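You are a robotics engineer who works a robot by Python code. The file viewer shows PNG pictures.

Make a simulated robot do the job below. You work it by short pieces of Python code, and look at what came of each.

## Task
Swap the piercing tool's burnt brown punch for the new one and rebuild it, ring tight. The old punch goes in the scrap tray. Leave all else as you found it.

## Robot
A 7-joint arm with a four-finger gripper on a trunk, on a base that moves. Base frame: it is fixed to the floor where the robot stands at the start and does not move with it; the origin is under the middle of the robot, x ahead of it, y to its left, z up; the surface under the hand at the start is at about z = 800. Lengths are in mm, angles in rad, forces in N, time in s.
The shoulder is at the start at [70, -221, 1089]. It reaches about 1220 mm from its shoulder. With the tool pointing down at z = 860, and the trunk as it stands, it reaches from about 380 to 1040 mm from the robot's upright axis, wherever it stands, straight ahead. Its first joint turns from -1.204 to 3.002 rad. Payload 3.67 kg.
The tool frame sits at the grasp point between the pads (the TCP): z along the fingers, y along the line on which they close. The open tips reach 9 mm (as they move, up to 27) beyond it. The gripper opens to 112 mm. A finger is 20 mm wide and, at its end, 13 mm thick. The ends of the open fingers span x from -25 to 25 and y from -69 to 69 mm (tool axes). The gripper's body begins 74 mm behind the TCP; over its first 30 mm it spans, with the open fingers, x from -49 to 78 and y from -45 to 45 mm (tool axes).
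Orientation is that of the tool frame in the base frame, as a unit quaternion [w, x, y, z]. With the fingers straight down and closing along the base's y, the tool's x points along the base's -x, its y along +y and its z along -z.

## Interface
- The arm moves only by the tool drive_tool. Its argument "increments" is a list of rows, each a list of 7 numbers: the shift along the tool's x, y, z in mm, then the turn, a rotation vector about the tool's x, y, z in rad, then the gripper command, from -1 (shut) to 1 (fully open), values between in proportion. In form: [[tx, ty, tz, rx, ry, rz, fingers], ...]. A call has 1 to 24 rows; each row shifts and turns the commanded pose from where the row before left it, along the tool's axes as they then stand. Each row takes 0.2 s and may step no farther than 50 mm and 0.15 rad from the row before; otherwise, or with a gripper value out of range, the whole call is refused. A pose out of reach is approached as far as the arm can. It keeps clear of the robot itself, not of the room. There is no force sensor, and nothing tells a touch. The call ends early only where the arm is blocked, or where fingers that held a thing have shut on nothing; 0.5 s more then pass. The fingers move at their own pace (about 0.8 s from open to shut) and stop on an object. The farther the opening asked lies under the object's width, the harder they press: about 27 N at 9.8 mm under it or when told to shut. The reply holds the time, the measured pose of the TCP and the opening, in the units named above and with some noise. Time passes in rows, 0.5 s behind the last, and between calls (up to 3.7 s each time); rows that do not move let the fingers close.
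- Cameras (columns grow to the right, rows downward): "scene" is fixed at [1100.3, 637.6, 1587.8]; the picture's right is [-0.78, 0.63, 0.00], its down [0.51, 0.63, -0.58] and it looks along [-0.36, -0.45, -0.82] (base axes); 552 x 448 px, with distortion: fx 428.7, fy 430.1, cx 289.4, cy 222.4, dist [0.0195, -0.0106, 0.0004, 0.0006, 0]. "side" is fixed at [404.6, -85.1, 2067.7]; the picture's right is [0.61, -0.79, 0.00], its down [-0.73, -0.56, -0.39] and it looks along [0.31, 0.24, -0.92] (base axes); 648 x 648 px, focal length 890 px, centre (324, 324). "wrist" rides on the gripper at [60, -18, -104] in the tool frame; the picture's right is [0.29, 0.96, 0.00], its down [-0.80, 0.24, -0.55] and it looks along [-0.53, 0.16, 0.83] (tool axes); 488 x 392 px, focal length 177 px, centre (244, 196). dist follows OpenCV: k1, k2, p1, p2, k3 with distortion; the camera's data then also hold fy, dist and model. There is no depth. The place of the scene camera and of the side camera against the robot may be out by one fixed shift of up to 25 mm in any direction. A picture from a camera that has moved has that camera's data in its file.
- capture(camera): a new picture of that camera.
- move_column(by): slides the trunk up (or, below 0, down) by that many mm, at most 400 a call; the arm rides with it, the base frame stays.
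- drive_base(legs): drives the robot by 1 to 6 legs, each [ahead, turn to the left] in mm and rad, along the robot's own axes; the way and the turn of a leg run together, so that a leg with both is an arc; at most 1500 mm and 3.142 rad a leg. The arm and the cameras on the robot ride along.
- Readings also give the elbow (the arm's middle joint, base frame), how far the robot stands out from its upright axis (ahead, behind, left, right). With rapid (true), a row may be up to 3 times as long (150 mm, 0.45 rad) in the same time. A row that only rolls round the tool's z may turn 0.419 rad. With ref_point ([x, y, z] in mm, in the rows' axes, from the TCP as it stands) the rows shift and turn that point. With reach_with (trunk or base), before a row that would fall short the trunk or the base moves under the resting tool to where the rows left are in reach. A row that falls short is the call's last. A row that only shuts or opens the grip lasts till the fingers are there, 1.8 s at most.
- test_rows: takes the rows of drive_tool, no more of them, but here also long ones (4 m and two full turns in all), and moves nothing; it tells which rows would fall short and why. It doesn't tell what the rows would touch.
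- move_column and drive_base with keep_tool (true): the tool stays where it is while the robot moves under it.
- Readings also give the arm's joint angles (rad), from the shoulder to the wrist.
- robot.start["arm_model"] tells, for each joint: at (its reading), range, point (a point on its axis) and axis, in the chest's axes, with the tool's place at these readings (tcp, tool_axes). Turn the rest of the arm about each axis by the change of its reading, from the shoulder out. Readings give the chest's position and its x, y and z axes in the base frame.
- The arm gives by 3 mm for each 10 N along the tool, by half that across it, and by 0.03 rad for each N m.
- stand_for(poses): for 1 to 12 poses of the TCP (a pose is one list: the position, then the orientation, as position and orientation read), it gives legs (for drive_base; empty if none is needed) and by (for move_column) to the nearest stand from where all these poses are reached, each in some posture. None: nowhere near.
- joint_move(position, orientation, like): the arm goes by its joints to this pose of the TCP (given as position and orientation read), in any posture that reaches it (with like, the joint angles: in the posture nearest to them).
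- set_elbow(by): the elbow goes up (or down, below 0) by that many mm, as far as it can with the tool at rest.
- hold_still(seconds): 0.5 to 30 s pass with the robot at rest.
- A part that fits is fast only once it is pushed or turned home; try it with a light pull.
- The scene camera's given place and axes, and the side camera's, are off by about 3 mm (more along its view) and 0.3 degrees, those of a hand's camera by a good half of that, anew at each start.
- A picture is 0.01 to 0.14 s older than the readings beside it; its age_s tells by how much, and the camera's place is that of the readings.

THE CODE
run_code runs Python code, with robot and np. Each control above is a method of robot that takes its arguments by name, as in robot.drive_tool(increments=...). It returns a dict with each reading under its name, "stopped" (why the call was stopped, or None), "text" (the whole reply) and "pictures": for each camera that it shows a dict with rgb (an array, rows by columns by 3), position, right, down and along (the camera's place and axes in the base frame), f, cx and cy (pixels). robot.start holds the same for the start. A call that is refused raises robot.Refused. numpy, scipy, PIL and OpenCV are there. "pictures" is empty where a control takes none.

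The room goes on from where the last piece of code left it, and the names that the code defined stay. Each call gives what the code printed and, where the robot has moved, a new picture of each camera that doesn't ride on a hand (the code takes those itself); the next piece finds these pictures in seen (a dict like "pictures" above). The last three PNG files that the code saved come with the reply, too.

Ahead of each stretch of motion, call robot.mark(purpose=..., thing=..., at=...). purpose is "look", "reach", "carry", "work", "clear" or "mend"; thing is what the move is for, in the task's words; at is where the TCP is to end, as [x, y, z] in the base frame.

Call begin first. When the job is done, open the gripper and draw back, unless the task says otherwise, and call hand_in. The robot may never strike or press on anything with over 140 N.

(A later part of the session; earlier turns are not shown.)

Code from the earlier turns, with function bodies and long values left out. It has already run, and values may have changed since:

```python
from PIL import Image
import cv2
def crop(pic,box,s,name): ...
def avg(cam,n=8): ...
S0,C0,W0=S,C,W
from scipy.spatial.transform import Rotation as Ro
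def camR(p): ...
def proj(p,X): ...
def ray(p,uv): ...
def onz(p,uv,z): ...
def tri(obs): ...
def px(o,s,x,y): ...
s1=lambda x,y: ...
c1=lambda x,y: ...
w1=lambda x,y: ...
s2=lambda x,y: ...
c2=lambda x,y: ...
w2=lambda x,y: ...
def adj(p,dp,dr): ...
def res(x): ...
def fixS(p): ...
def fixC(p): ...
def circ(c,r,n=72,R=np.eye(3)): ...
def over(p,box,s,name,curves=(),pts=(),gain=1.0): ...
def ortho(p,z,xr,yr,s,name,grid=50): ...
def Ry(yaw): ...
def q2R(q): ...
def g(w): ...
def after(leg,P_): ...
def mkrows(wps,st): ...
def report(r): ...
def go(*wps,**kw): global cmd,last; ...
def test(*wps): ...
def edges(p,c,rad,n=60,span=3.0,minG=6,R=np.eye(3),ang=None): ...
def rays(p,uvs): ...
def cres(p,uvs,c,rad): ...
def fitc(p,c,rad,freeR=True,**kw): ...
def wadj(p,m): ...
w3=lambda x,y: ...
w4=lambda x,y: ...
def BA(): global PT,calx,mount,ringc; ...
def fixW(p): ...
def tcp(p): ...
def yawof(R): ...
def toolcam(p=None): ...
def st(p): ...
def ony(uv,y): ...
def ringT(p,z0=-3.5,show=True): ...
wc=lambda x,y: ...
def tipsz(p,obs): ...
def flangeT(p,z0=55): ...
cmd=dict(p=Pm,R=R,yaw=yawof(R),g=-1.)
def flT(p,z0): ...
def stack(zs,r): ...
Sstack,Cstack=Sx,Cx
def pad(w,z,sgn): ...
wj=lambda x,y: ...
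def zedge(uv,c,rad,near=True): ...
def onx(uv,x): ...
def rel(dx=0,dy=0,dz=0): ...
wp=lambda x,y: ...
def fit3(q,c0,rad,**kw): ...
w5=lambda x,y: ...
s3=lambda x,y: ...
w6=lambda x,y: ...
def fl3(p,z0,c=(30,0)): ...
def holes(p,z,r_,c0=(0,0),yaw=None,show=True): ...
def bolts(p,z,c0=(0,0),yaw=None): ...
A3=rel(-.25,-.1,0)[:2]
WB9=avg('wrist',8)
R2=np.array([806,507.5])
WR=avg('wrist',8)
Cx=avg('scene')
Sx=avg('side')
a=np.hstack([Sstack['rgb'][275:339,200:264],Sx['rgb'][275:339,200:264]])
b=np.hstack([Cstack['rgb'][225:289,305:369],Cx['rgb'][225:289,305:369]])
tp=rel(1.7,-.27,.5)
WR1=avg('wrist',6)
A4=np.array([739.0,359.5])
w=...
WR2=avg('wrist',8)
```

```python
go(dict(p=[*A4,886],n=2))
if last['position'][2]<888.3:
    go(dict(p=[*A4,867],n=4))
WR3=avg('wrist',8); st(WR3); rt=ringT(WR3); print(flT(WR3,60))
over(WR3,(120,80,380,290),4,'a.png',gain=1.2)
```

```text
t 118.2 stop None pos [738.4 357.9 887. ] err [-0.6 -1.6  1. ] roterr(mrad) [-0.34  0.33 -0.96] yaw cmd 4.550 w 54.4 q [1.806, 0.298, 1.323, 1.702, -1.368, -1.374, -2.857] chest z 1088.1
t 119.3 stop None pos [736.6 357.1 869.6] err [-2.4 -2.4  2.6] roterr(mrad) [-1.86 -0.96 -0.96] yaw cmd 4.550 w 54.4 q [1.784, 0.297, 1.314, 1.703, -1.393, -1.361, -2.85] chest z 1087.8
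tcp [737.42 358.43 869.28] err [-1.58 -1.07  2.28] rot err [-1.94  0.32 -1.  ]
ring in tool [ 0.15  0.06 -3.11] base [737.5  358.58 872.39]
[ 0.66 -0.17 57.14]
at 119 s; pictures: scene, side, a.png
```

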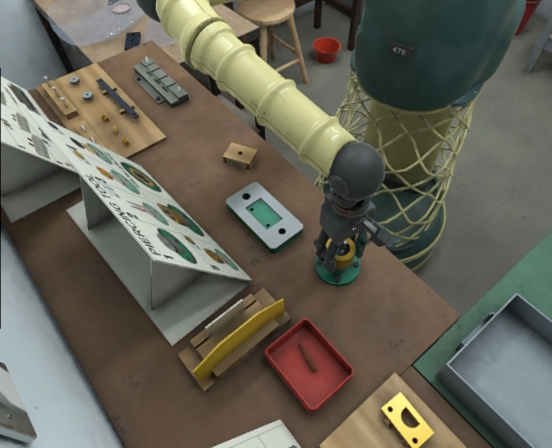

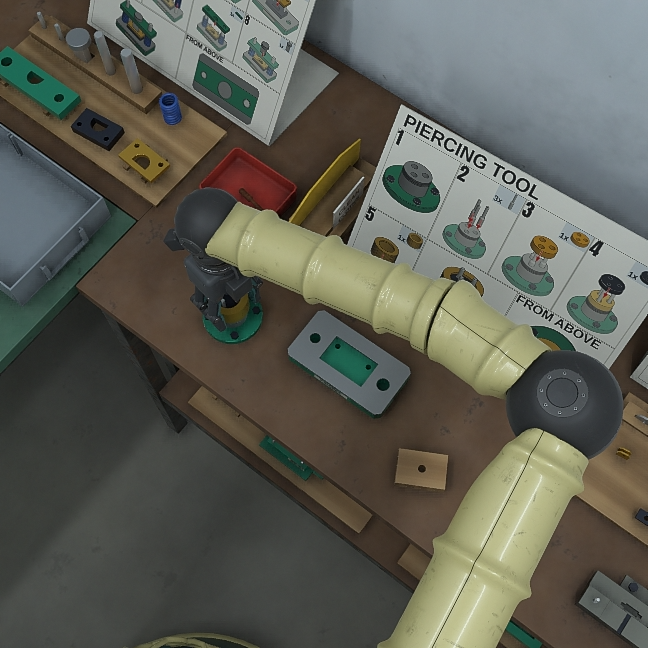

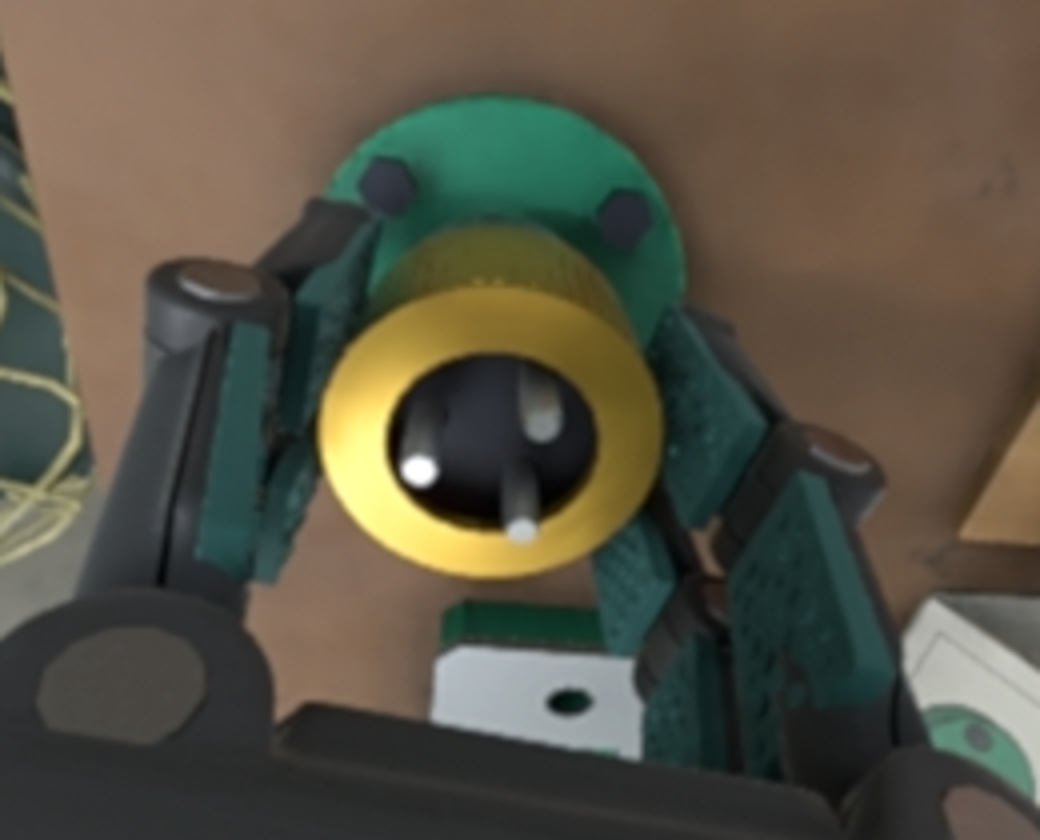

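```python
A5=np.array([738.6,358.8])
def lag(): return Ro.from_matrix(q2R(last['orientation'])@cmd['R'].T).as_rotvec()[2]
robot.mark(purpose='work',thing='ring',at=[*A5,867])
go(dict(p=[*A5,866.5],yaw=4.41,n=1),dict(yaw=3.2,om=.31))
if lag()<.02:
    w=[dict(p=[*A5,865.5],yaw=3.06,n=1,tilt=[-.002,-.001,0]),dict(yaw=-1.55,om=.39)]
    test(*w); go(*w)
WR4=avg('wrist',8); st(WR4); rt=ringT(WR4); print(flT(WR4,58))
over(WR4,(120,80,380,290),4,'a.png',gain=1.2)
```

```text
t 120.7 stop None pos [736.6 357.1 869.2] err [-2.  -1.7  2.7] roterr(mrad) [ 2.06 -0.65  1.58] yaw cmd 3.200 w 54.4 q [1.847, 0.281, 1.237, 1.705, -1.332, -1.293, -1.518] chest z 1088.5
13 every row is in reach
t 123.8 stop None pos [735.8 356.3 866.6] err [-2.8 -2.5  1.1] roterr(mrad) [ 4.8   3.86 -1.  ] yaw cmd -1.550 w 54.4 q [2.285, -0.042, 0.648, 1.707, -0.654, -0.789, 2.869] chest z 1089.5
tcp [736.86 358.36 866.91] err [-1.74 -0.44  1.41] rot err [2.55 3.98 0.42]
ring in tool [ 0.36 -0.06 -3.63] base [736.81 358.72 870.54]
[ 0.3  -0.32 55.87]
at 124 s; pictures: scene, side, a.png
```

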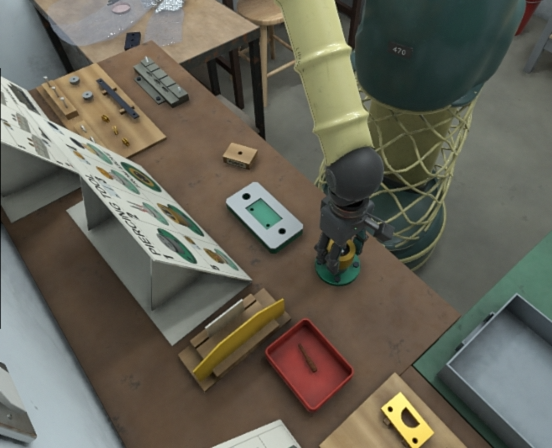

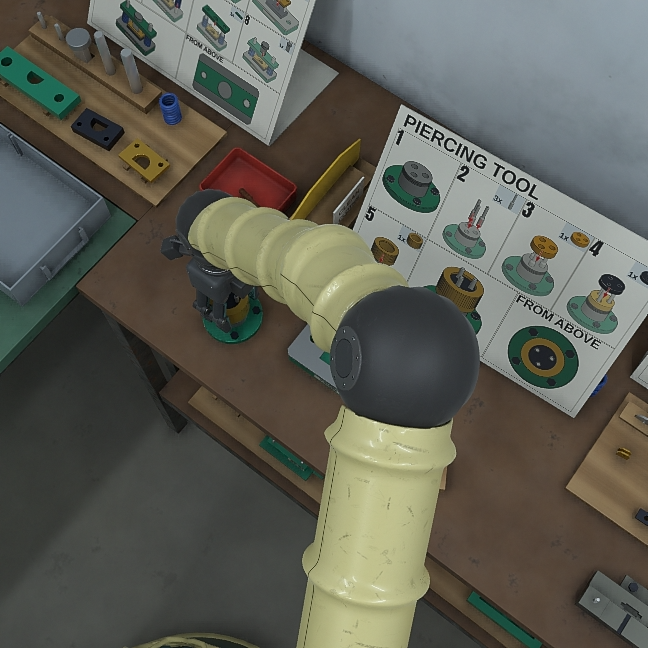

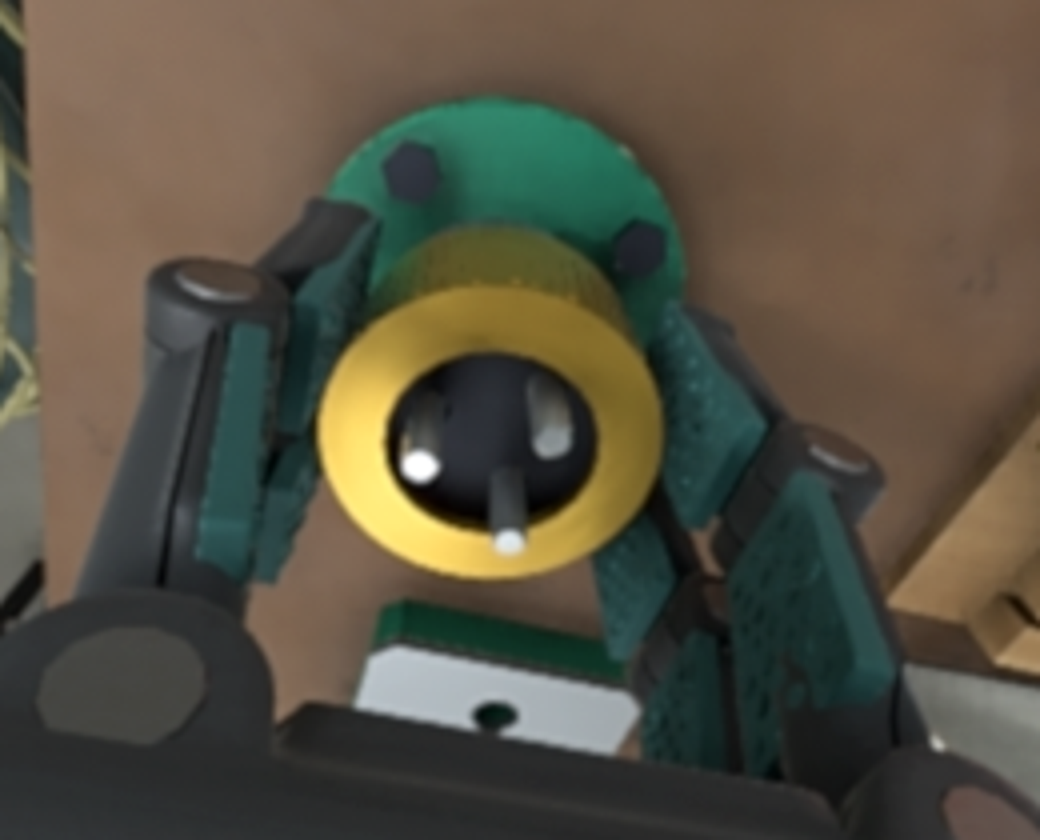

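```python
tipsz(WR3,dict(pA=wc(540,424),pB=wc(521,530)));tipsz(WR4,dict(pA=wc(552,440),pB=wc(510,541)))
robot.mark(purpose='work',thing='ring',at=[*A5,865])
w=[dict(p=[*A5,865.5],n=1,w=72),dict(yaw=4.5,om=.41)]
test(*w); go(*w)
Wf=avg('wrist',4); ringT(Wf)
w=[dict(w=0,n=1),dict(p=[*A5,864.5],yaw=4.36,n=1),dict(yaw=-1.5,om=.4)]
test(*w); go(*w)
WR5=avg('wrist',8); st(WR5); rt=ringT(WR5); print(flT(WR5,56))
over(WR5,(120,80,380,290),4,'a.png',gain=1.2)
```

```text
pA tip above ring [7.26] [-0.45  0.04]
pB tip above ring [7.74] [-0.33  0.01]
pA tip above ring [9.49] [-0.75  0.09]
pB tip above ring [9.58] [-0.69  0.02]
16 every row is in reach
t 127.7 stop None pos [736.9 356.1 866.2] err [-1.7 -2.7  0.7] roterr(mrad) [ 0.44 -0.25  7.  ] yaw cmd 4.500 w 71.8 q [1.796, 0.297, 1.297, 1.709, -1.382, -1.342, -2.806] chest z 1087.8
ring in tool [ 1.17 -0.15 -4.11] base [737.52 358.37 869.22]
17 every row is in reach
t 132.0 stop None pos [738.5 355.7 864.1] err [-0.1 -3.1 -0.4] roterr(mrad) [ 6.29 -0.27 -2.93] yaw cmd -1.500 w 55.7 q [2.271, -0.024, 0.665, 1.71, -0.698, -0.799, 2.854] chest z 1086.1
tcp [738.79 356.44 864.19] err [ 0.19 -2.36 -0.31] rot err [ 4.4  -0.14 -2.25]
ring in tool [ 1.35 -0.33 -4.37] base [738.37 357.76 868.56]
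[ 1.32 -0.57 54.24]
at 132 s; pictures: scene, side, a.png
```

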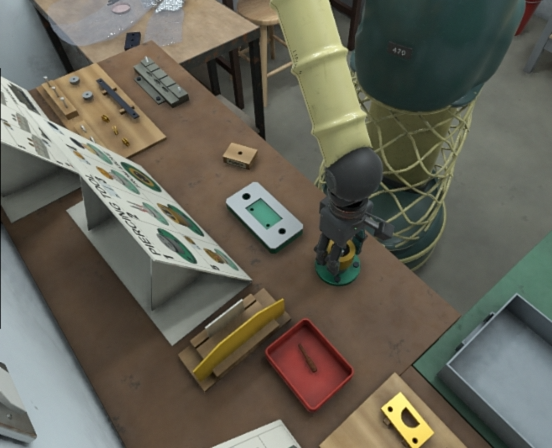

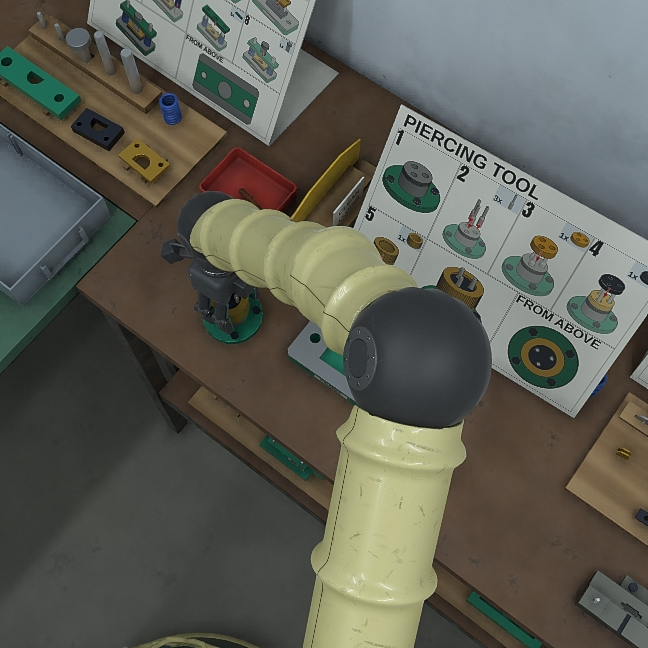

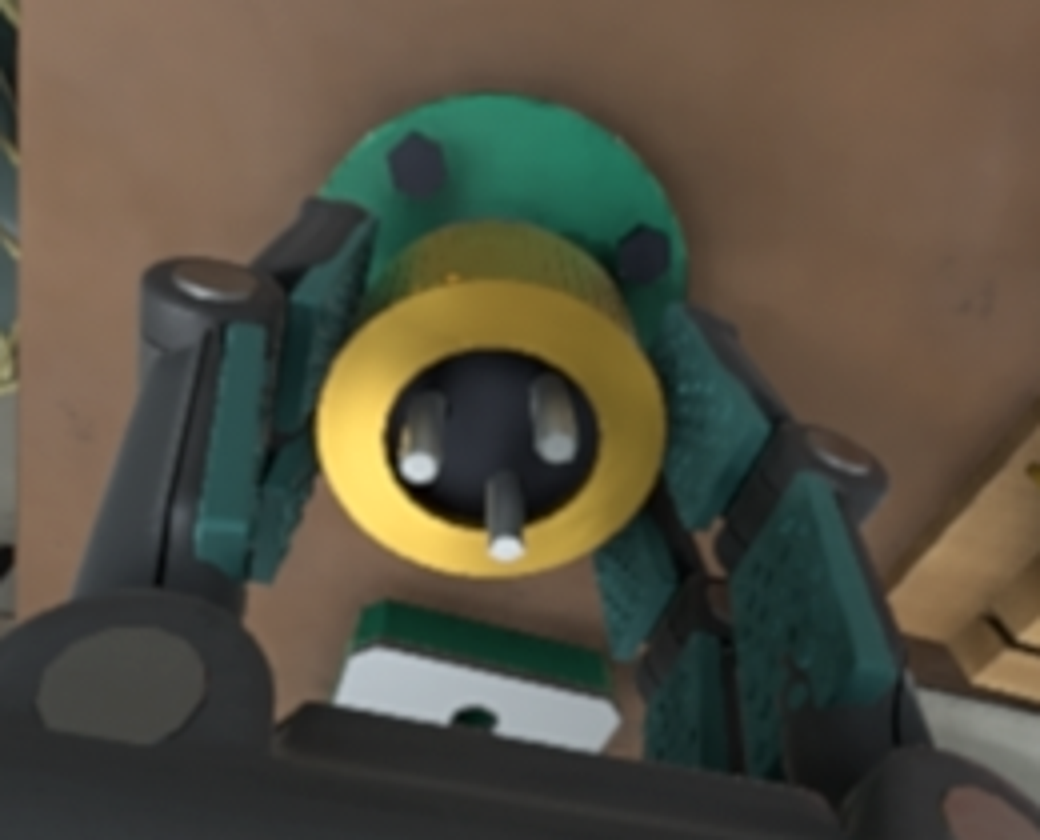

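```python
A5=np.array([739.0,359.7])
robot.mark(purpose='work',thing='ring',at=[*A5,863])
go(dict(p=[*A5,864],n=1,w=72),dict(yaw=4.493,om=.41))
Wf=avg('wrist',4); ringT(Wf)
go(dict(w=0,n=1),dict(p=[*A5,863],yaw=4.35,n=1),dict(yaw=-.5,om=.4))
for y1 in (-1.0,-1.5):
    if lag()>.015: break
    go(dict(yaw=y1,om=.25))
WR6=avg('wrist',8); st(WR6); rt=ringT(WR6); print(flT(WR6,54))
over(WR6,(120,80,380,290),4,'a.png',gain=1.2)
```

```text
t 135.7 stop None pos [737.3 357.4 865.2] err [-1.7 -2.3  1.2] roterr(mrad) [2.   1.   4.01] yaw cmd 4.493 w 71.9 q [1.794, 0.295, 1.293, 1.707, -1.382, -1.337, -2.8] chest z 1086.7
ring in tool [ 0.35  0.14 -3.96] base [738.39 358.66 868.62]
t 139.6 stop None pos [737.4 358.7 864.7] err [-1.6 -1.   1.7] roterr(mrad) [ 1.01 -2.88 -1.11] yaw cmd -0.500 w 55.0 q [2.169, 0.08, 0.81, 1.707, -0.922, -0.916, 1.998] chest z 1087.0
t 140.3 stop None pos [737.5 358.7 864.6] err [-1.5 -1.   1.6] roterr(mrad) [3.75 0.04 1.15] yaw cmd -1.000 w 55.0 q [2.227, 0.021, 0.723, 1.707, -0.792, -0.843, 2.412] chest z 1087.5
t 141.4 stop None pos [737.5 358.7 864.4] err [-1.5 -1.   1.4] roterr(mrad) [3.36 2.47 2.72] yaw cmd -1.500 w 54.5 q [2.302, -0.075, 0.611, 1.707, -0.593, -0.761, 2.773] chest z 1088.3
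tcp [737.58 358.21 861.64] err [-1.42 -1.49 -1.36] rot err [2.26 3.14 1.64]
ring in tool [ 0.3  -0.06 -4.27] base [737.51 358.51 865.9 ]
[ 0.18 -0.24 51.86]
at 141 s; pictures: scene, side, a.png
```

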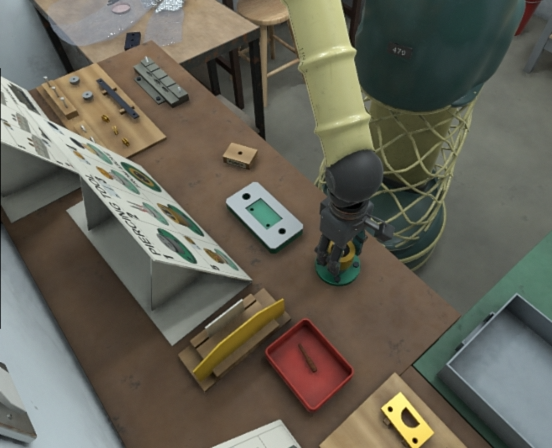

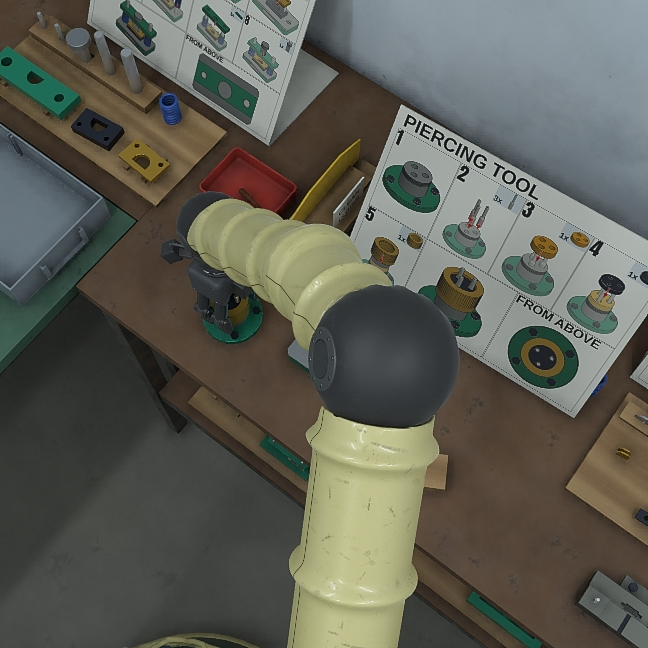

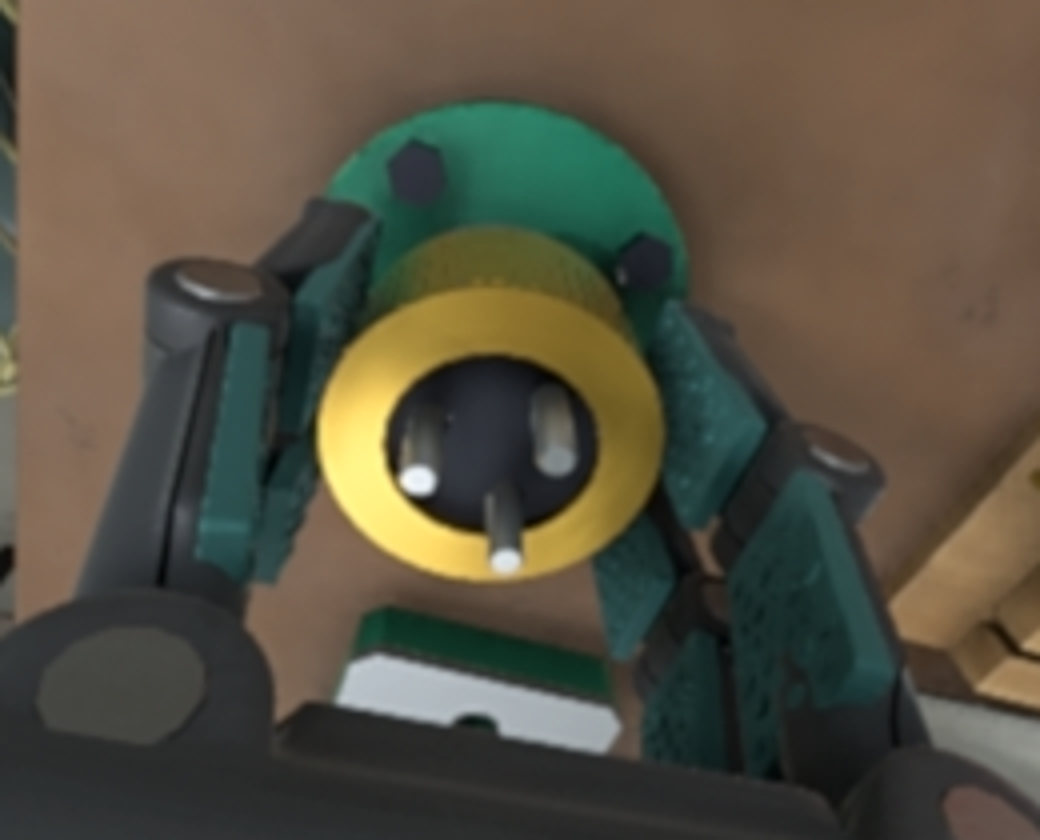

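```python
tipsz(WR6,dict(pA=wc(556,459),pB=wc(506,560)))
robot.mark(purpose='work',thing='ring',at=[*A5,863])
go(dict(p=[*A5,862.5],n=1,w=72),dict(yaw=.594,om=.41))
go(dict(w=0,n=1),dict(yaw=.594-.5,om=.25))
TW=[]
while cmd['yaw']>-1.3:
    Wx=avg('wrist',6); st(Wx); TW.append((cmd['yaw'],Wx))
    if lag()>.02: break
    go(dict(yaw=cmd['yaw']-.15,n=1))
over(Wx,(170,105,330,245),7,'a.png',gain=1.4)
```

```text
pA tip above ring [13.28] [-0.67  0.08]
pB tip above ring [13.47] [-0.57  0.01]
t 143.5 stop None pos [737.3 357.1 864.6] err [-1.7 -2.6  2.1] roterr(mrad) [ 0.67 -1.49  7.12] yaw cmd 0.594 w 72.1 q [2.093, 0.147, 0.913, 1.705, -1.045, -1.011, 0.965] chest z 1088.4
t 145.1 stop None pos [737.1 357.3 864.5] err [-1.9 -2.4  2. ] roterr(mrad) [-1.9  -1.18  2.02] yaw cmd 0.094 w 54.3 q [2.147, 0.099, 0.84, 1.705, -0.958, -0.944, 1.421] chest z 1088.5
tcp [737.74 358.65 864.13] err [-1.26 -1.05  1.63] rot err [-1.57 -2.72  2.72]
t 146.2 stop None pos [737.2 357.3 864.5] err [-1.8 -2.4  2. ] roterr(mrad) [-0.06 -0.93 12.01] yaw cmd -0.056 w 54.3 q [2.161, 0.087, 0.82, 1.703, -0.929, -0.93, 1.543] chest z 1086.8
tcp [737.47 358.17 864.76] err [-1.53 -1.53  2.26] rot err [-1.76  0.73 12.29]
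t 146.9 stop None pos [737.3 357.2 864.3] err [-1.7 -2.5  1.8] roterr(mrad) [ 0.41  5.2  15.62] yaw cmd -0.206 w 54.3 q [2.178, 0.073, 0.796, 1.703, -0.895, -0.909, 1.67] chest z 1086.4
tcp [738.64 358.89 864.94] err [-0.36 -0.81  2.44] rot err [ 0.52  3.5  13.24]
t 147.6 stop None pos [737.7 359.3 864.1] err [-1.3 -0.4  1.6] roterr(mrad) [-0.69 -2.56 22.42] yaw cmd -0.356 w 54.3 q [2.196, 0.052, 0.77, 1.705, -0.866, -0.887, 1.796] chest z 1086.9
tcp [738.33 358.19 864.92] err [-0.67 -1.51  2.42] rot err [-1.45 -2.3  22.89]
at 148 s; pictures: scene, side, a.png
```

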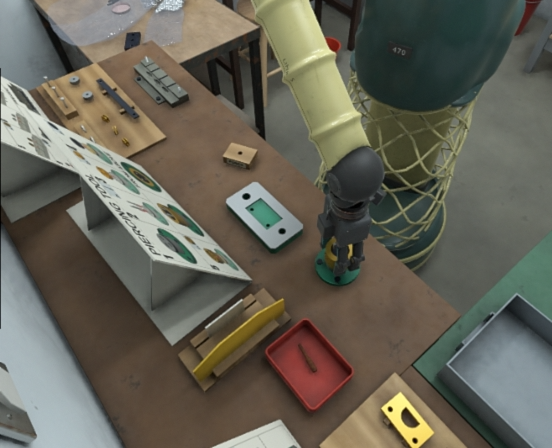

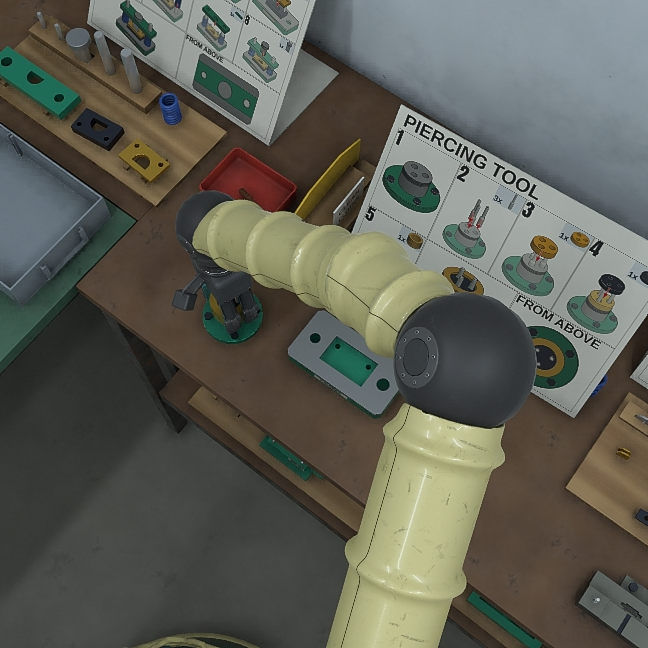

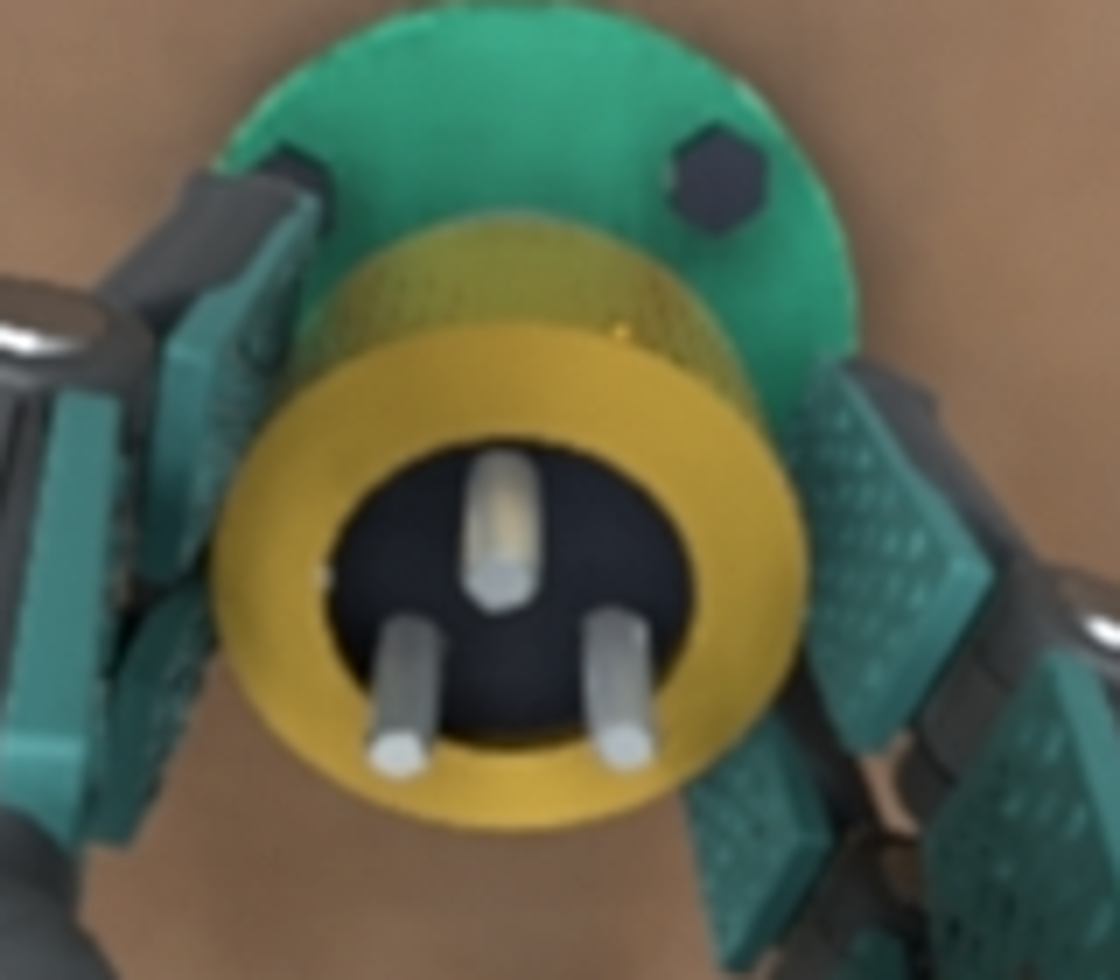

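```python
for i in range(4):
    go(dict(yaw=cmd['yaw']-.12,n=1))
    Wx=avg('wrist',8); st(Wx); TW.append((cmd['yaw'],Wx))
    if lag()>.05 or last['width']>55.0: break
over(Wx,(170,105,330,245),7,'a.png',gain=1.4)
def unwrap(p):
    q=toolcam(p); rt=ringT(p,show=False); a,z=np.meshgrid(np.linspace(-1.2,.7,950),np.linspace(rt[2]+32,rt[2]-3,100))
    uv=proj(q,np.c_[rt[0]+28.75*np.cos(a.ravel()),rt[1]+28.75*np.sin(a.ravel()),z.ravel()])-.5
    return cv2.remap(p['rgb'],uv[:,0].reshape(a.shape).astype('f'),uv[:,1].reshape(a.shape).astype('f'),cv2.INTER_CUBIC)
Image.fromarray(np.clip(np.vstack([unwrap(p) for _,p in TW])*2.,0,255).astype(np.uint8)).save('b.png')
```

```text
t 148.2 stop None pos [737.8 359.2 863.9] err [-1.2 -0.5  1.4] roterr(mrad) [ 0.04  1.51 38.44] yaw cmd -0.476 w 55.5 q [2.206, 0.045, 0.757, 1.705, -0.843, -0.876, 1.885] chest z 1087.0
tcp [738.69 358.83 863.78] err [-0.31 -0.87  1.28] rot err [-0.48  0.2  39.55]
at 148 s; pictures: scene, side, a.png, b.png
```

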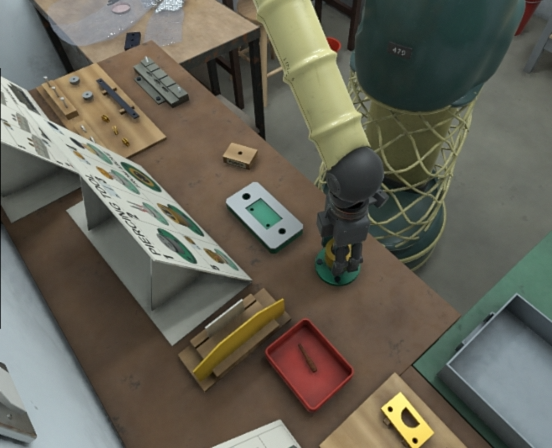

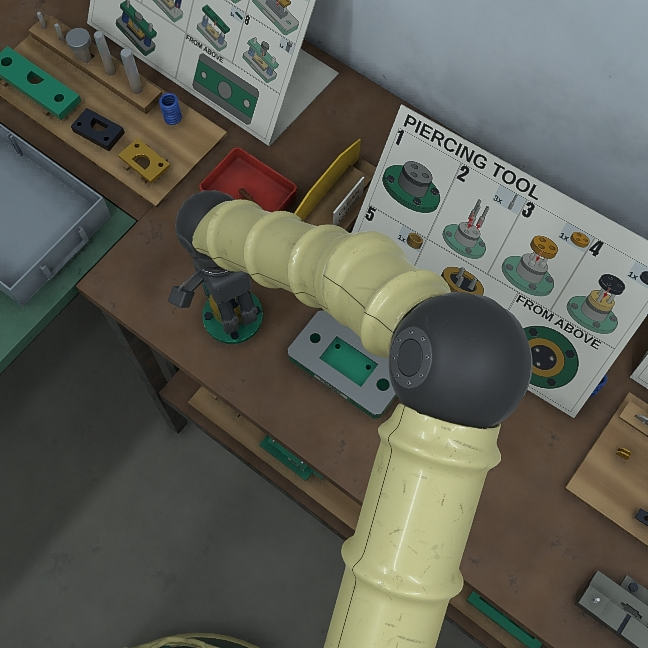

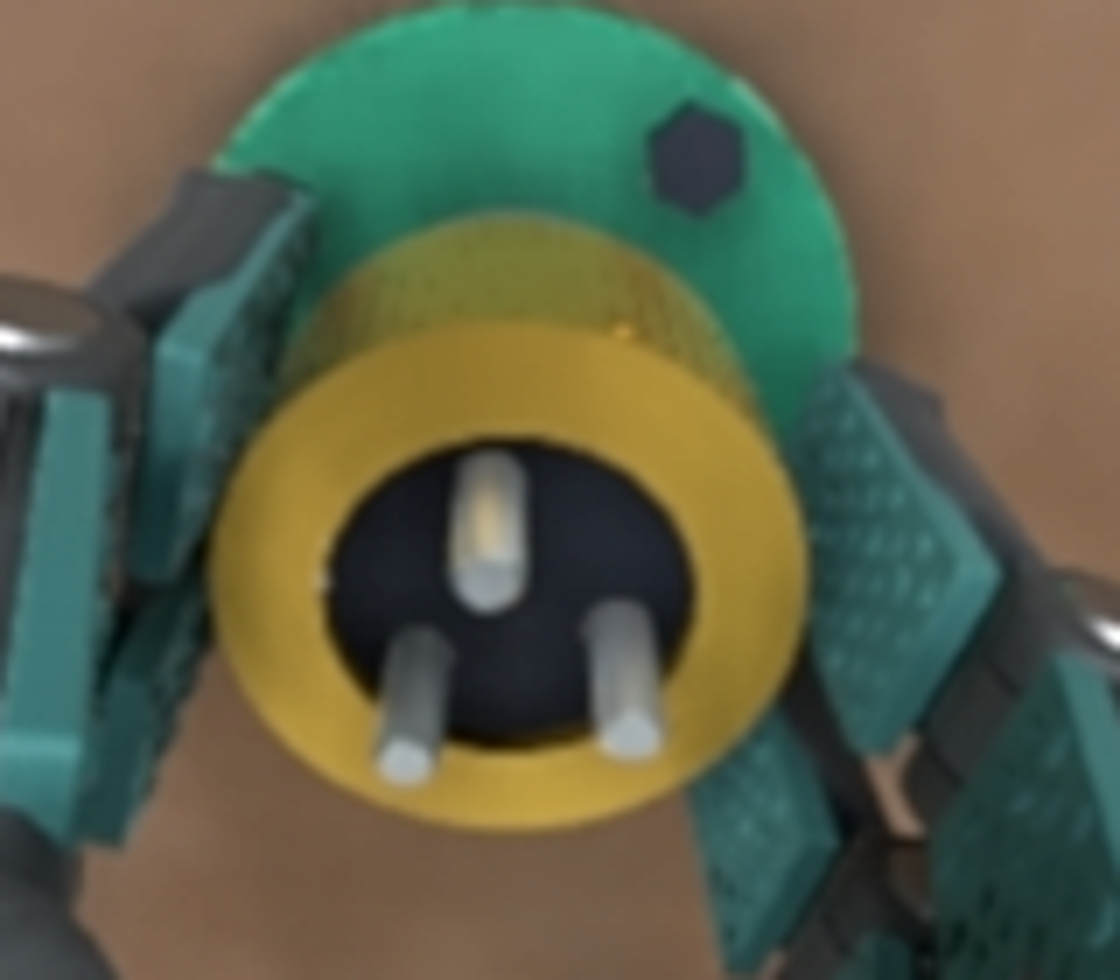

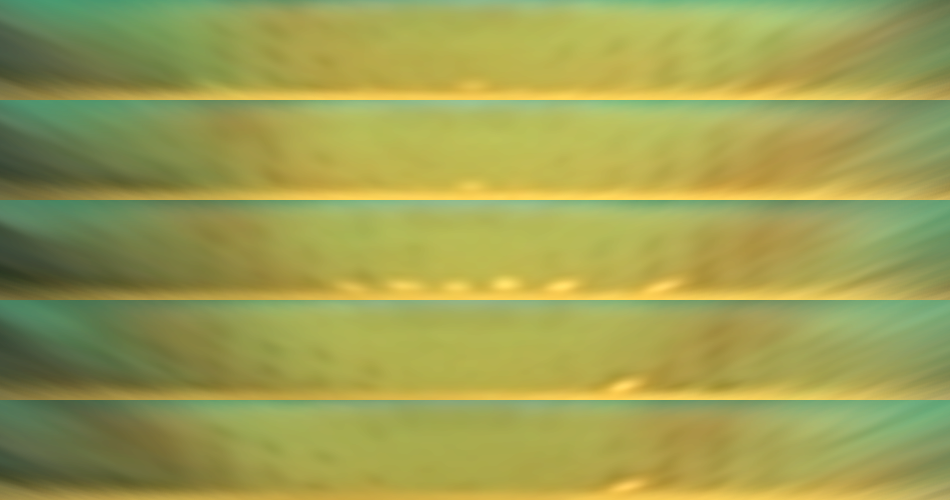

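```python
robot.mark(purpose='work',thing='ring',at=[*A5,864])
go(dict(p=[*A5,867.5],n=1))
Wx=avg('wrist',8); st(Wx); ringT(Wx)
over(Wx,(120,80,380,290),4,'a.png',gain=1.2)
```

```text
t 148.7 stop None pos [737.8 359.2 863.9] err [-1.2 -0.5 -3.6] roterr(mrad) [ 2.45  2.98 34.54] yaw cmd -0.476 w 55.5 q [2.208, 0.045, 0.757, 1.705, -0.84, -0.876, 1.887] chest z 1086.9
tcp [737.98 358.37 863.73] err [-1.02 -1.33 -3.77] rot err [-0.46  2.58 32.21]
ring in tool [ 0.24 -0.04 -2.43] base [737.75 358.44 866.16]
at 149 s; pictures: scene, side, a.png
```

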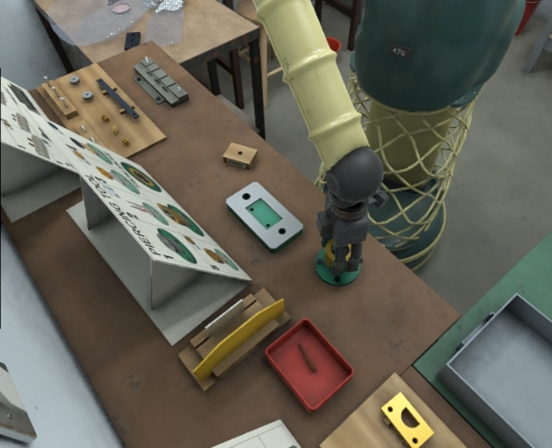

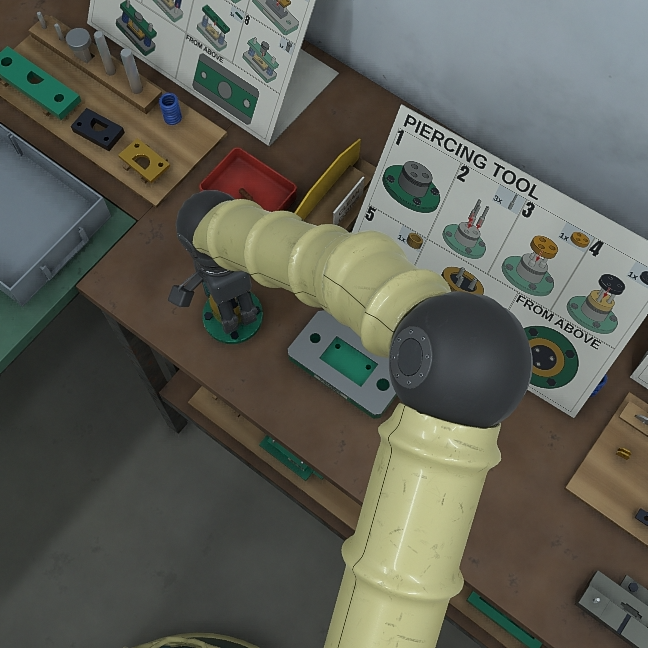

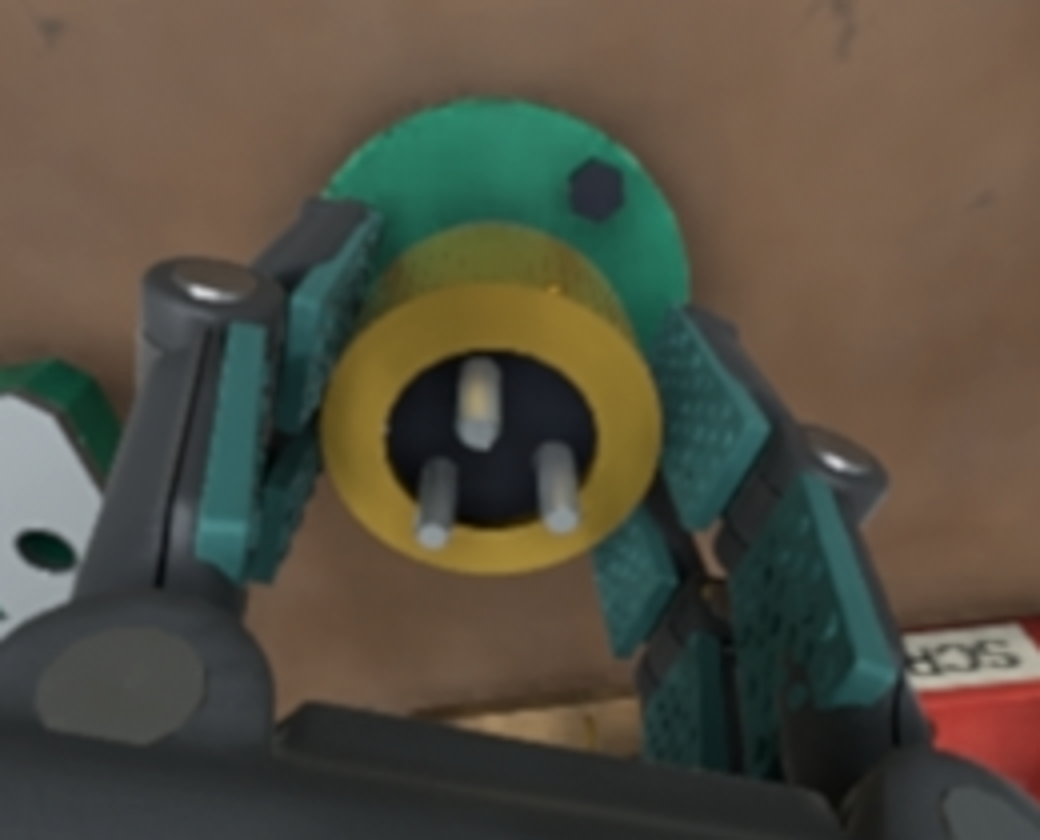

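```python
robot.mark(purpose='clear',thing='ring',at=[690,260,1005])
go(dict(w=85,n=1),dict(p=[*A5,925],n=2,w=112),dict(p=[728,338,965],n=1),dict(p=[690,260,1005],n=3))
Cx=avg('scene');Sx=avg('side')
for nm,a,b,f in (('C',C0,Cx,fixC),('S',S0,Sx,fixS)):
    print(nm,fitc(f(a),ringc,28.75,freeR=False)[0],fitc(f(b),ringc,28.75,freeR=False)[0])
a=np.hstack([S0['rgb'][275:345,198:268],Sx['rgb'][275:345,198:268]]);b=np.hstack([C0['rgb'][222:292,303:373],Cx['rgb'][222:292,303:373]])
crop(np.clip(np.vstack([a,b])*1.3,0,255).astype(np.uint8),(0,0,140,140),8,'a.png')
crop(np.hstack([C0['rgb'],Cx['rgb']]),(0,0,1104,448),1.6,'b.png')
crop(np.clip(np.abs(S0['rgb'].astype(float)/S0['rgb'][:100].mean()-Sx['rgb']/Sx['rgb'][:100].mean())*400,0,255).astype(np.uint8),(0,0,648,648),1.5,'c.png')
```

```text
t 151.0 stop None pos [ 688.4  258.  1005.6] err [-1.6 -2.   0.6] roterr(mrad) [-1.83 -6.3   1.57] yaw cmd -0.476 w 112.1 q [2.475, 0.237, 0.798, 1.948, -0.77, -0.979, 1.906] chest z 1087.4
C [737.09 358.31 866.37] [737.06 358.3  866.37]
S [737.02 358.22 866.37] [737.03 358.53 866.37]
at 151 s; pictures: scene, side, a.png, b.png, c.png
```

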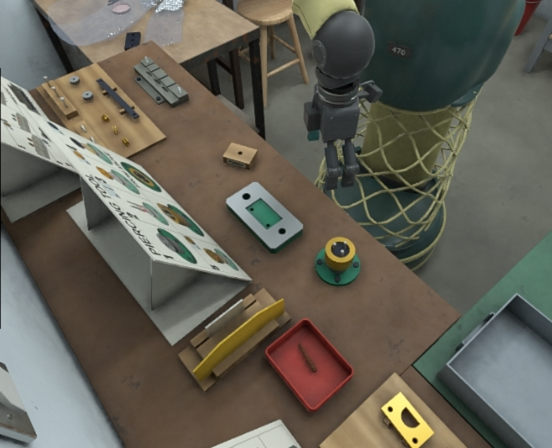

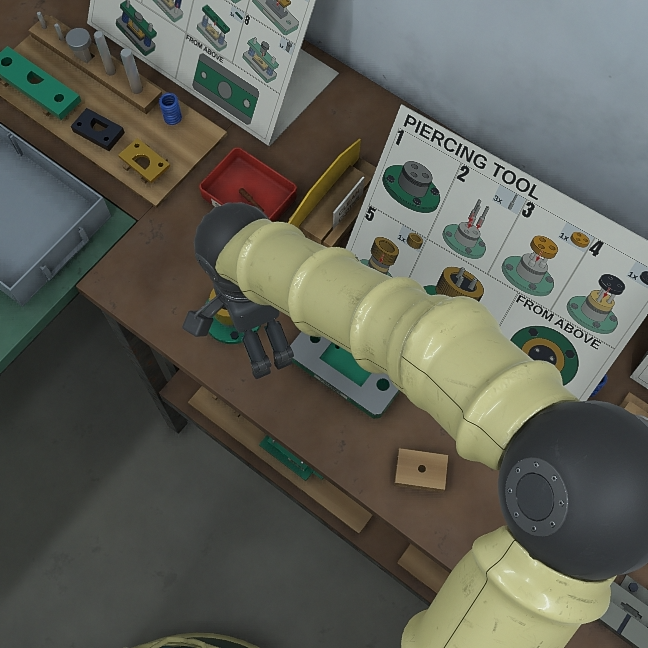

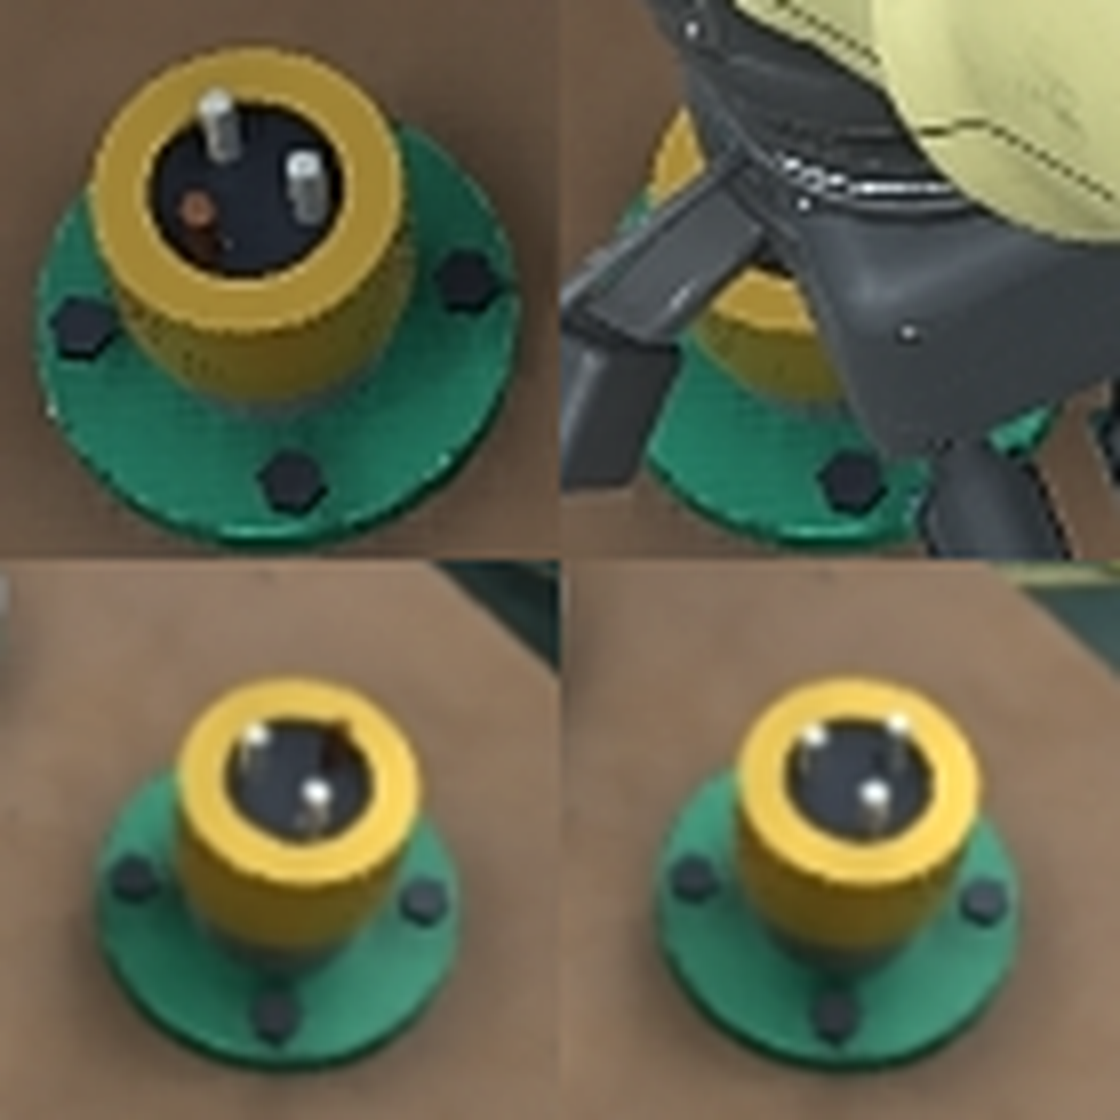

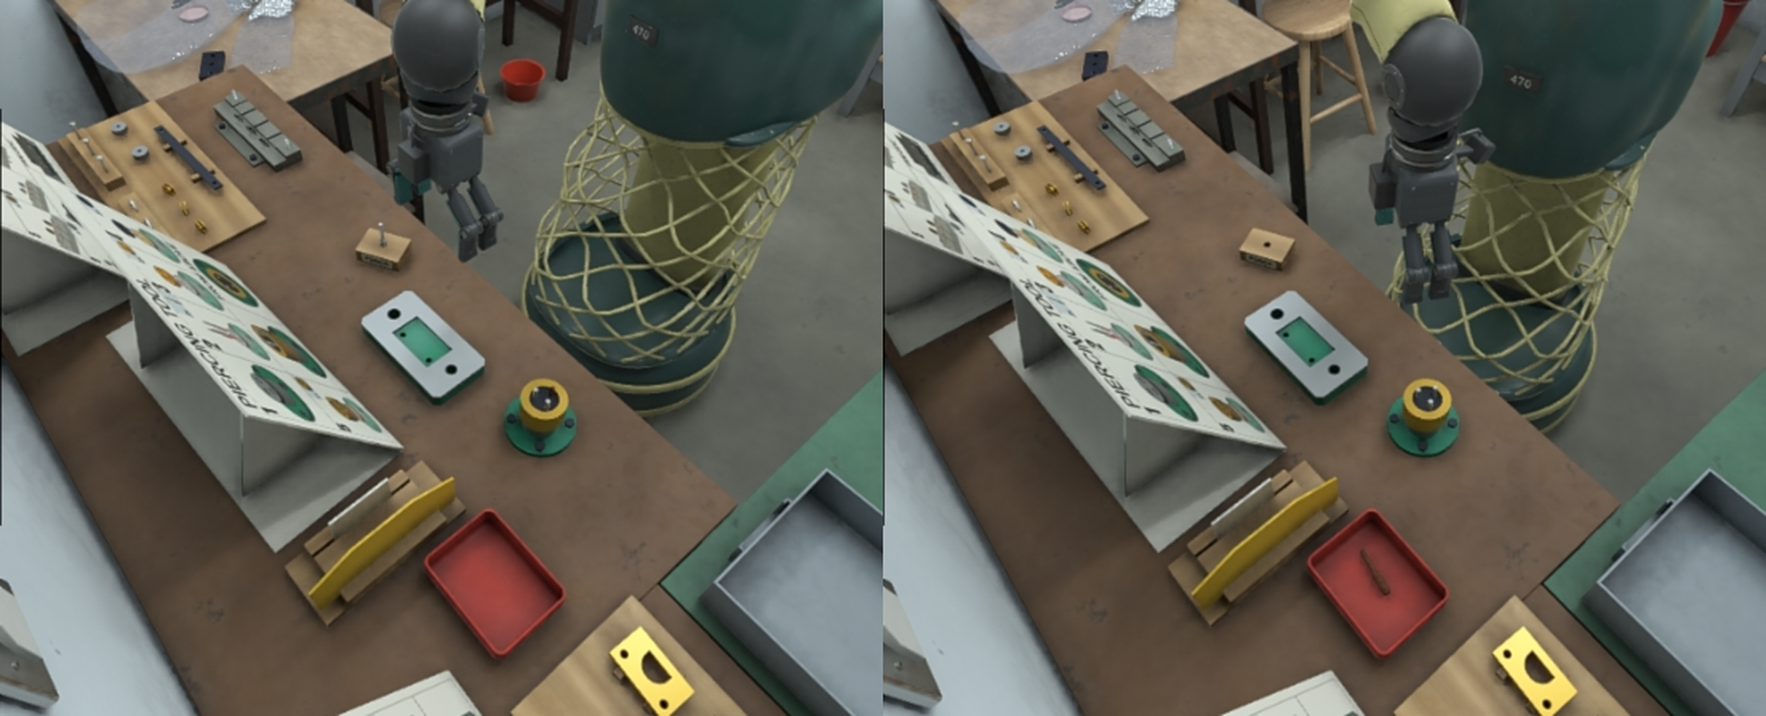

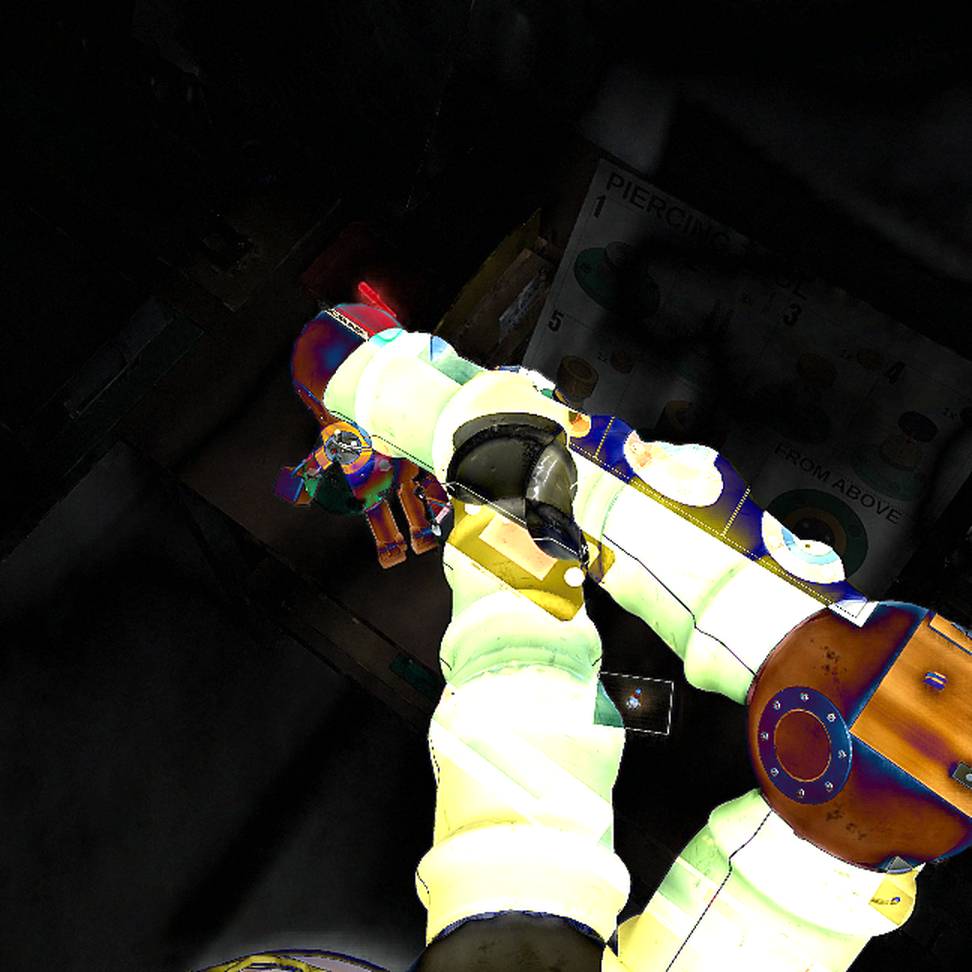

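Request:
hand_in()

```text
Handed in.
```

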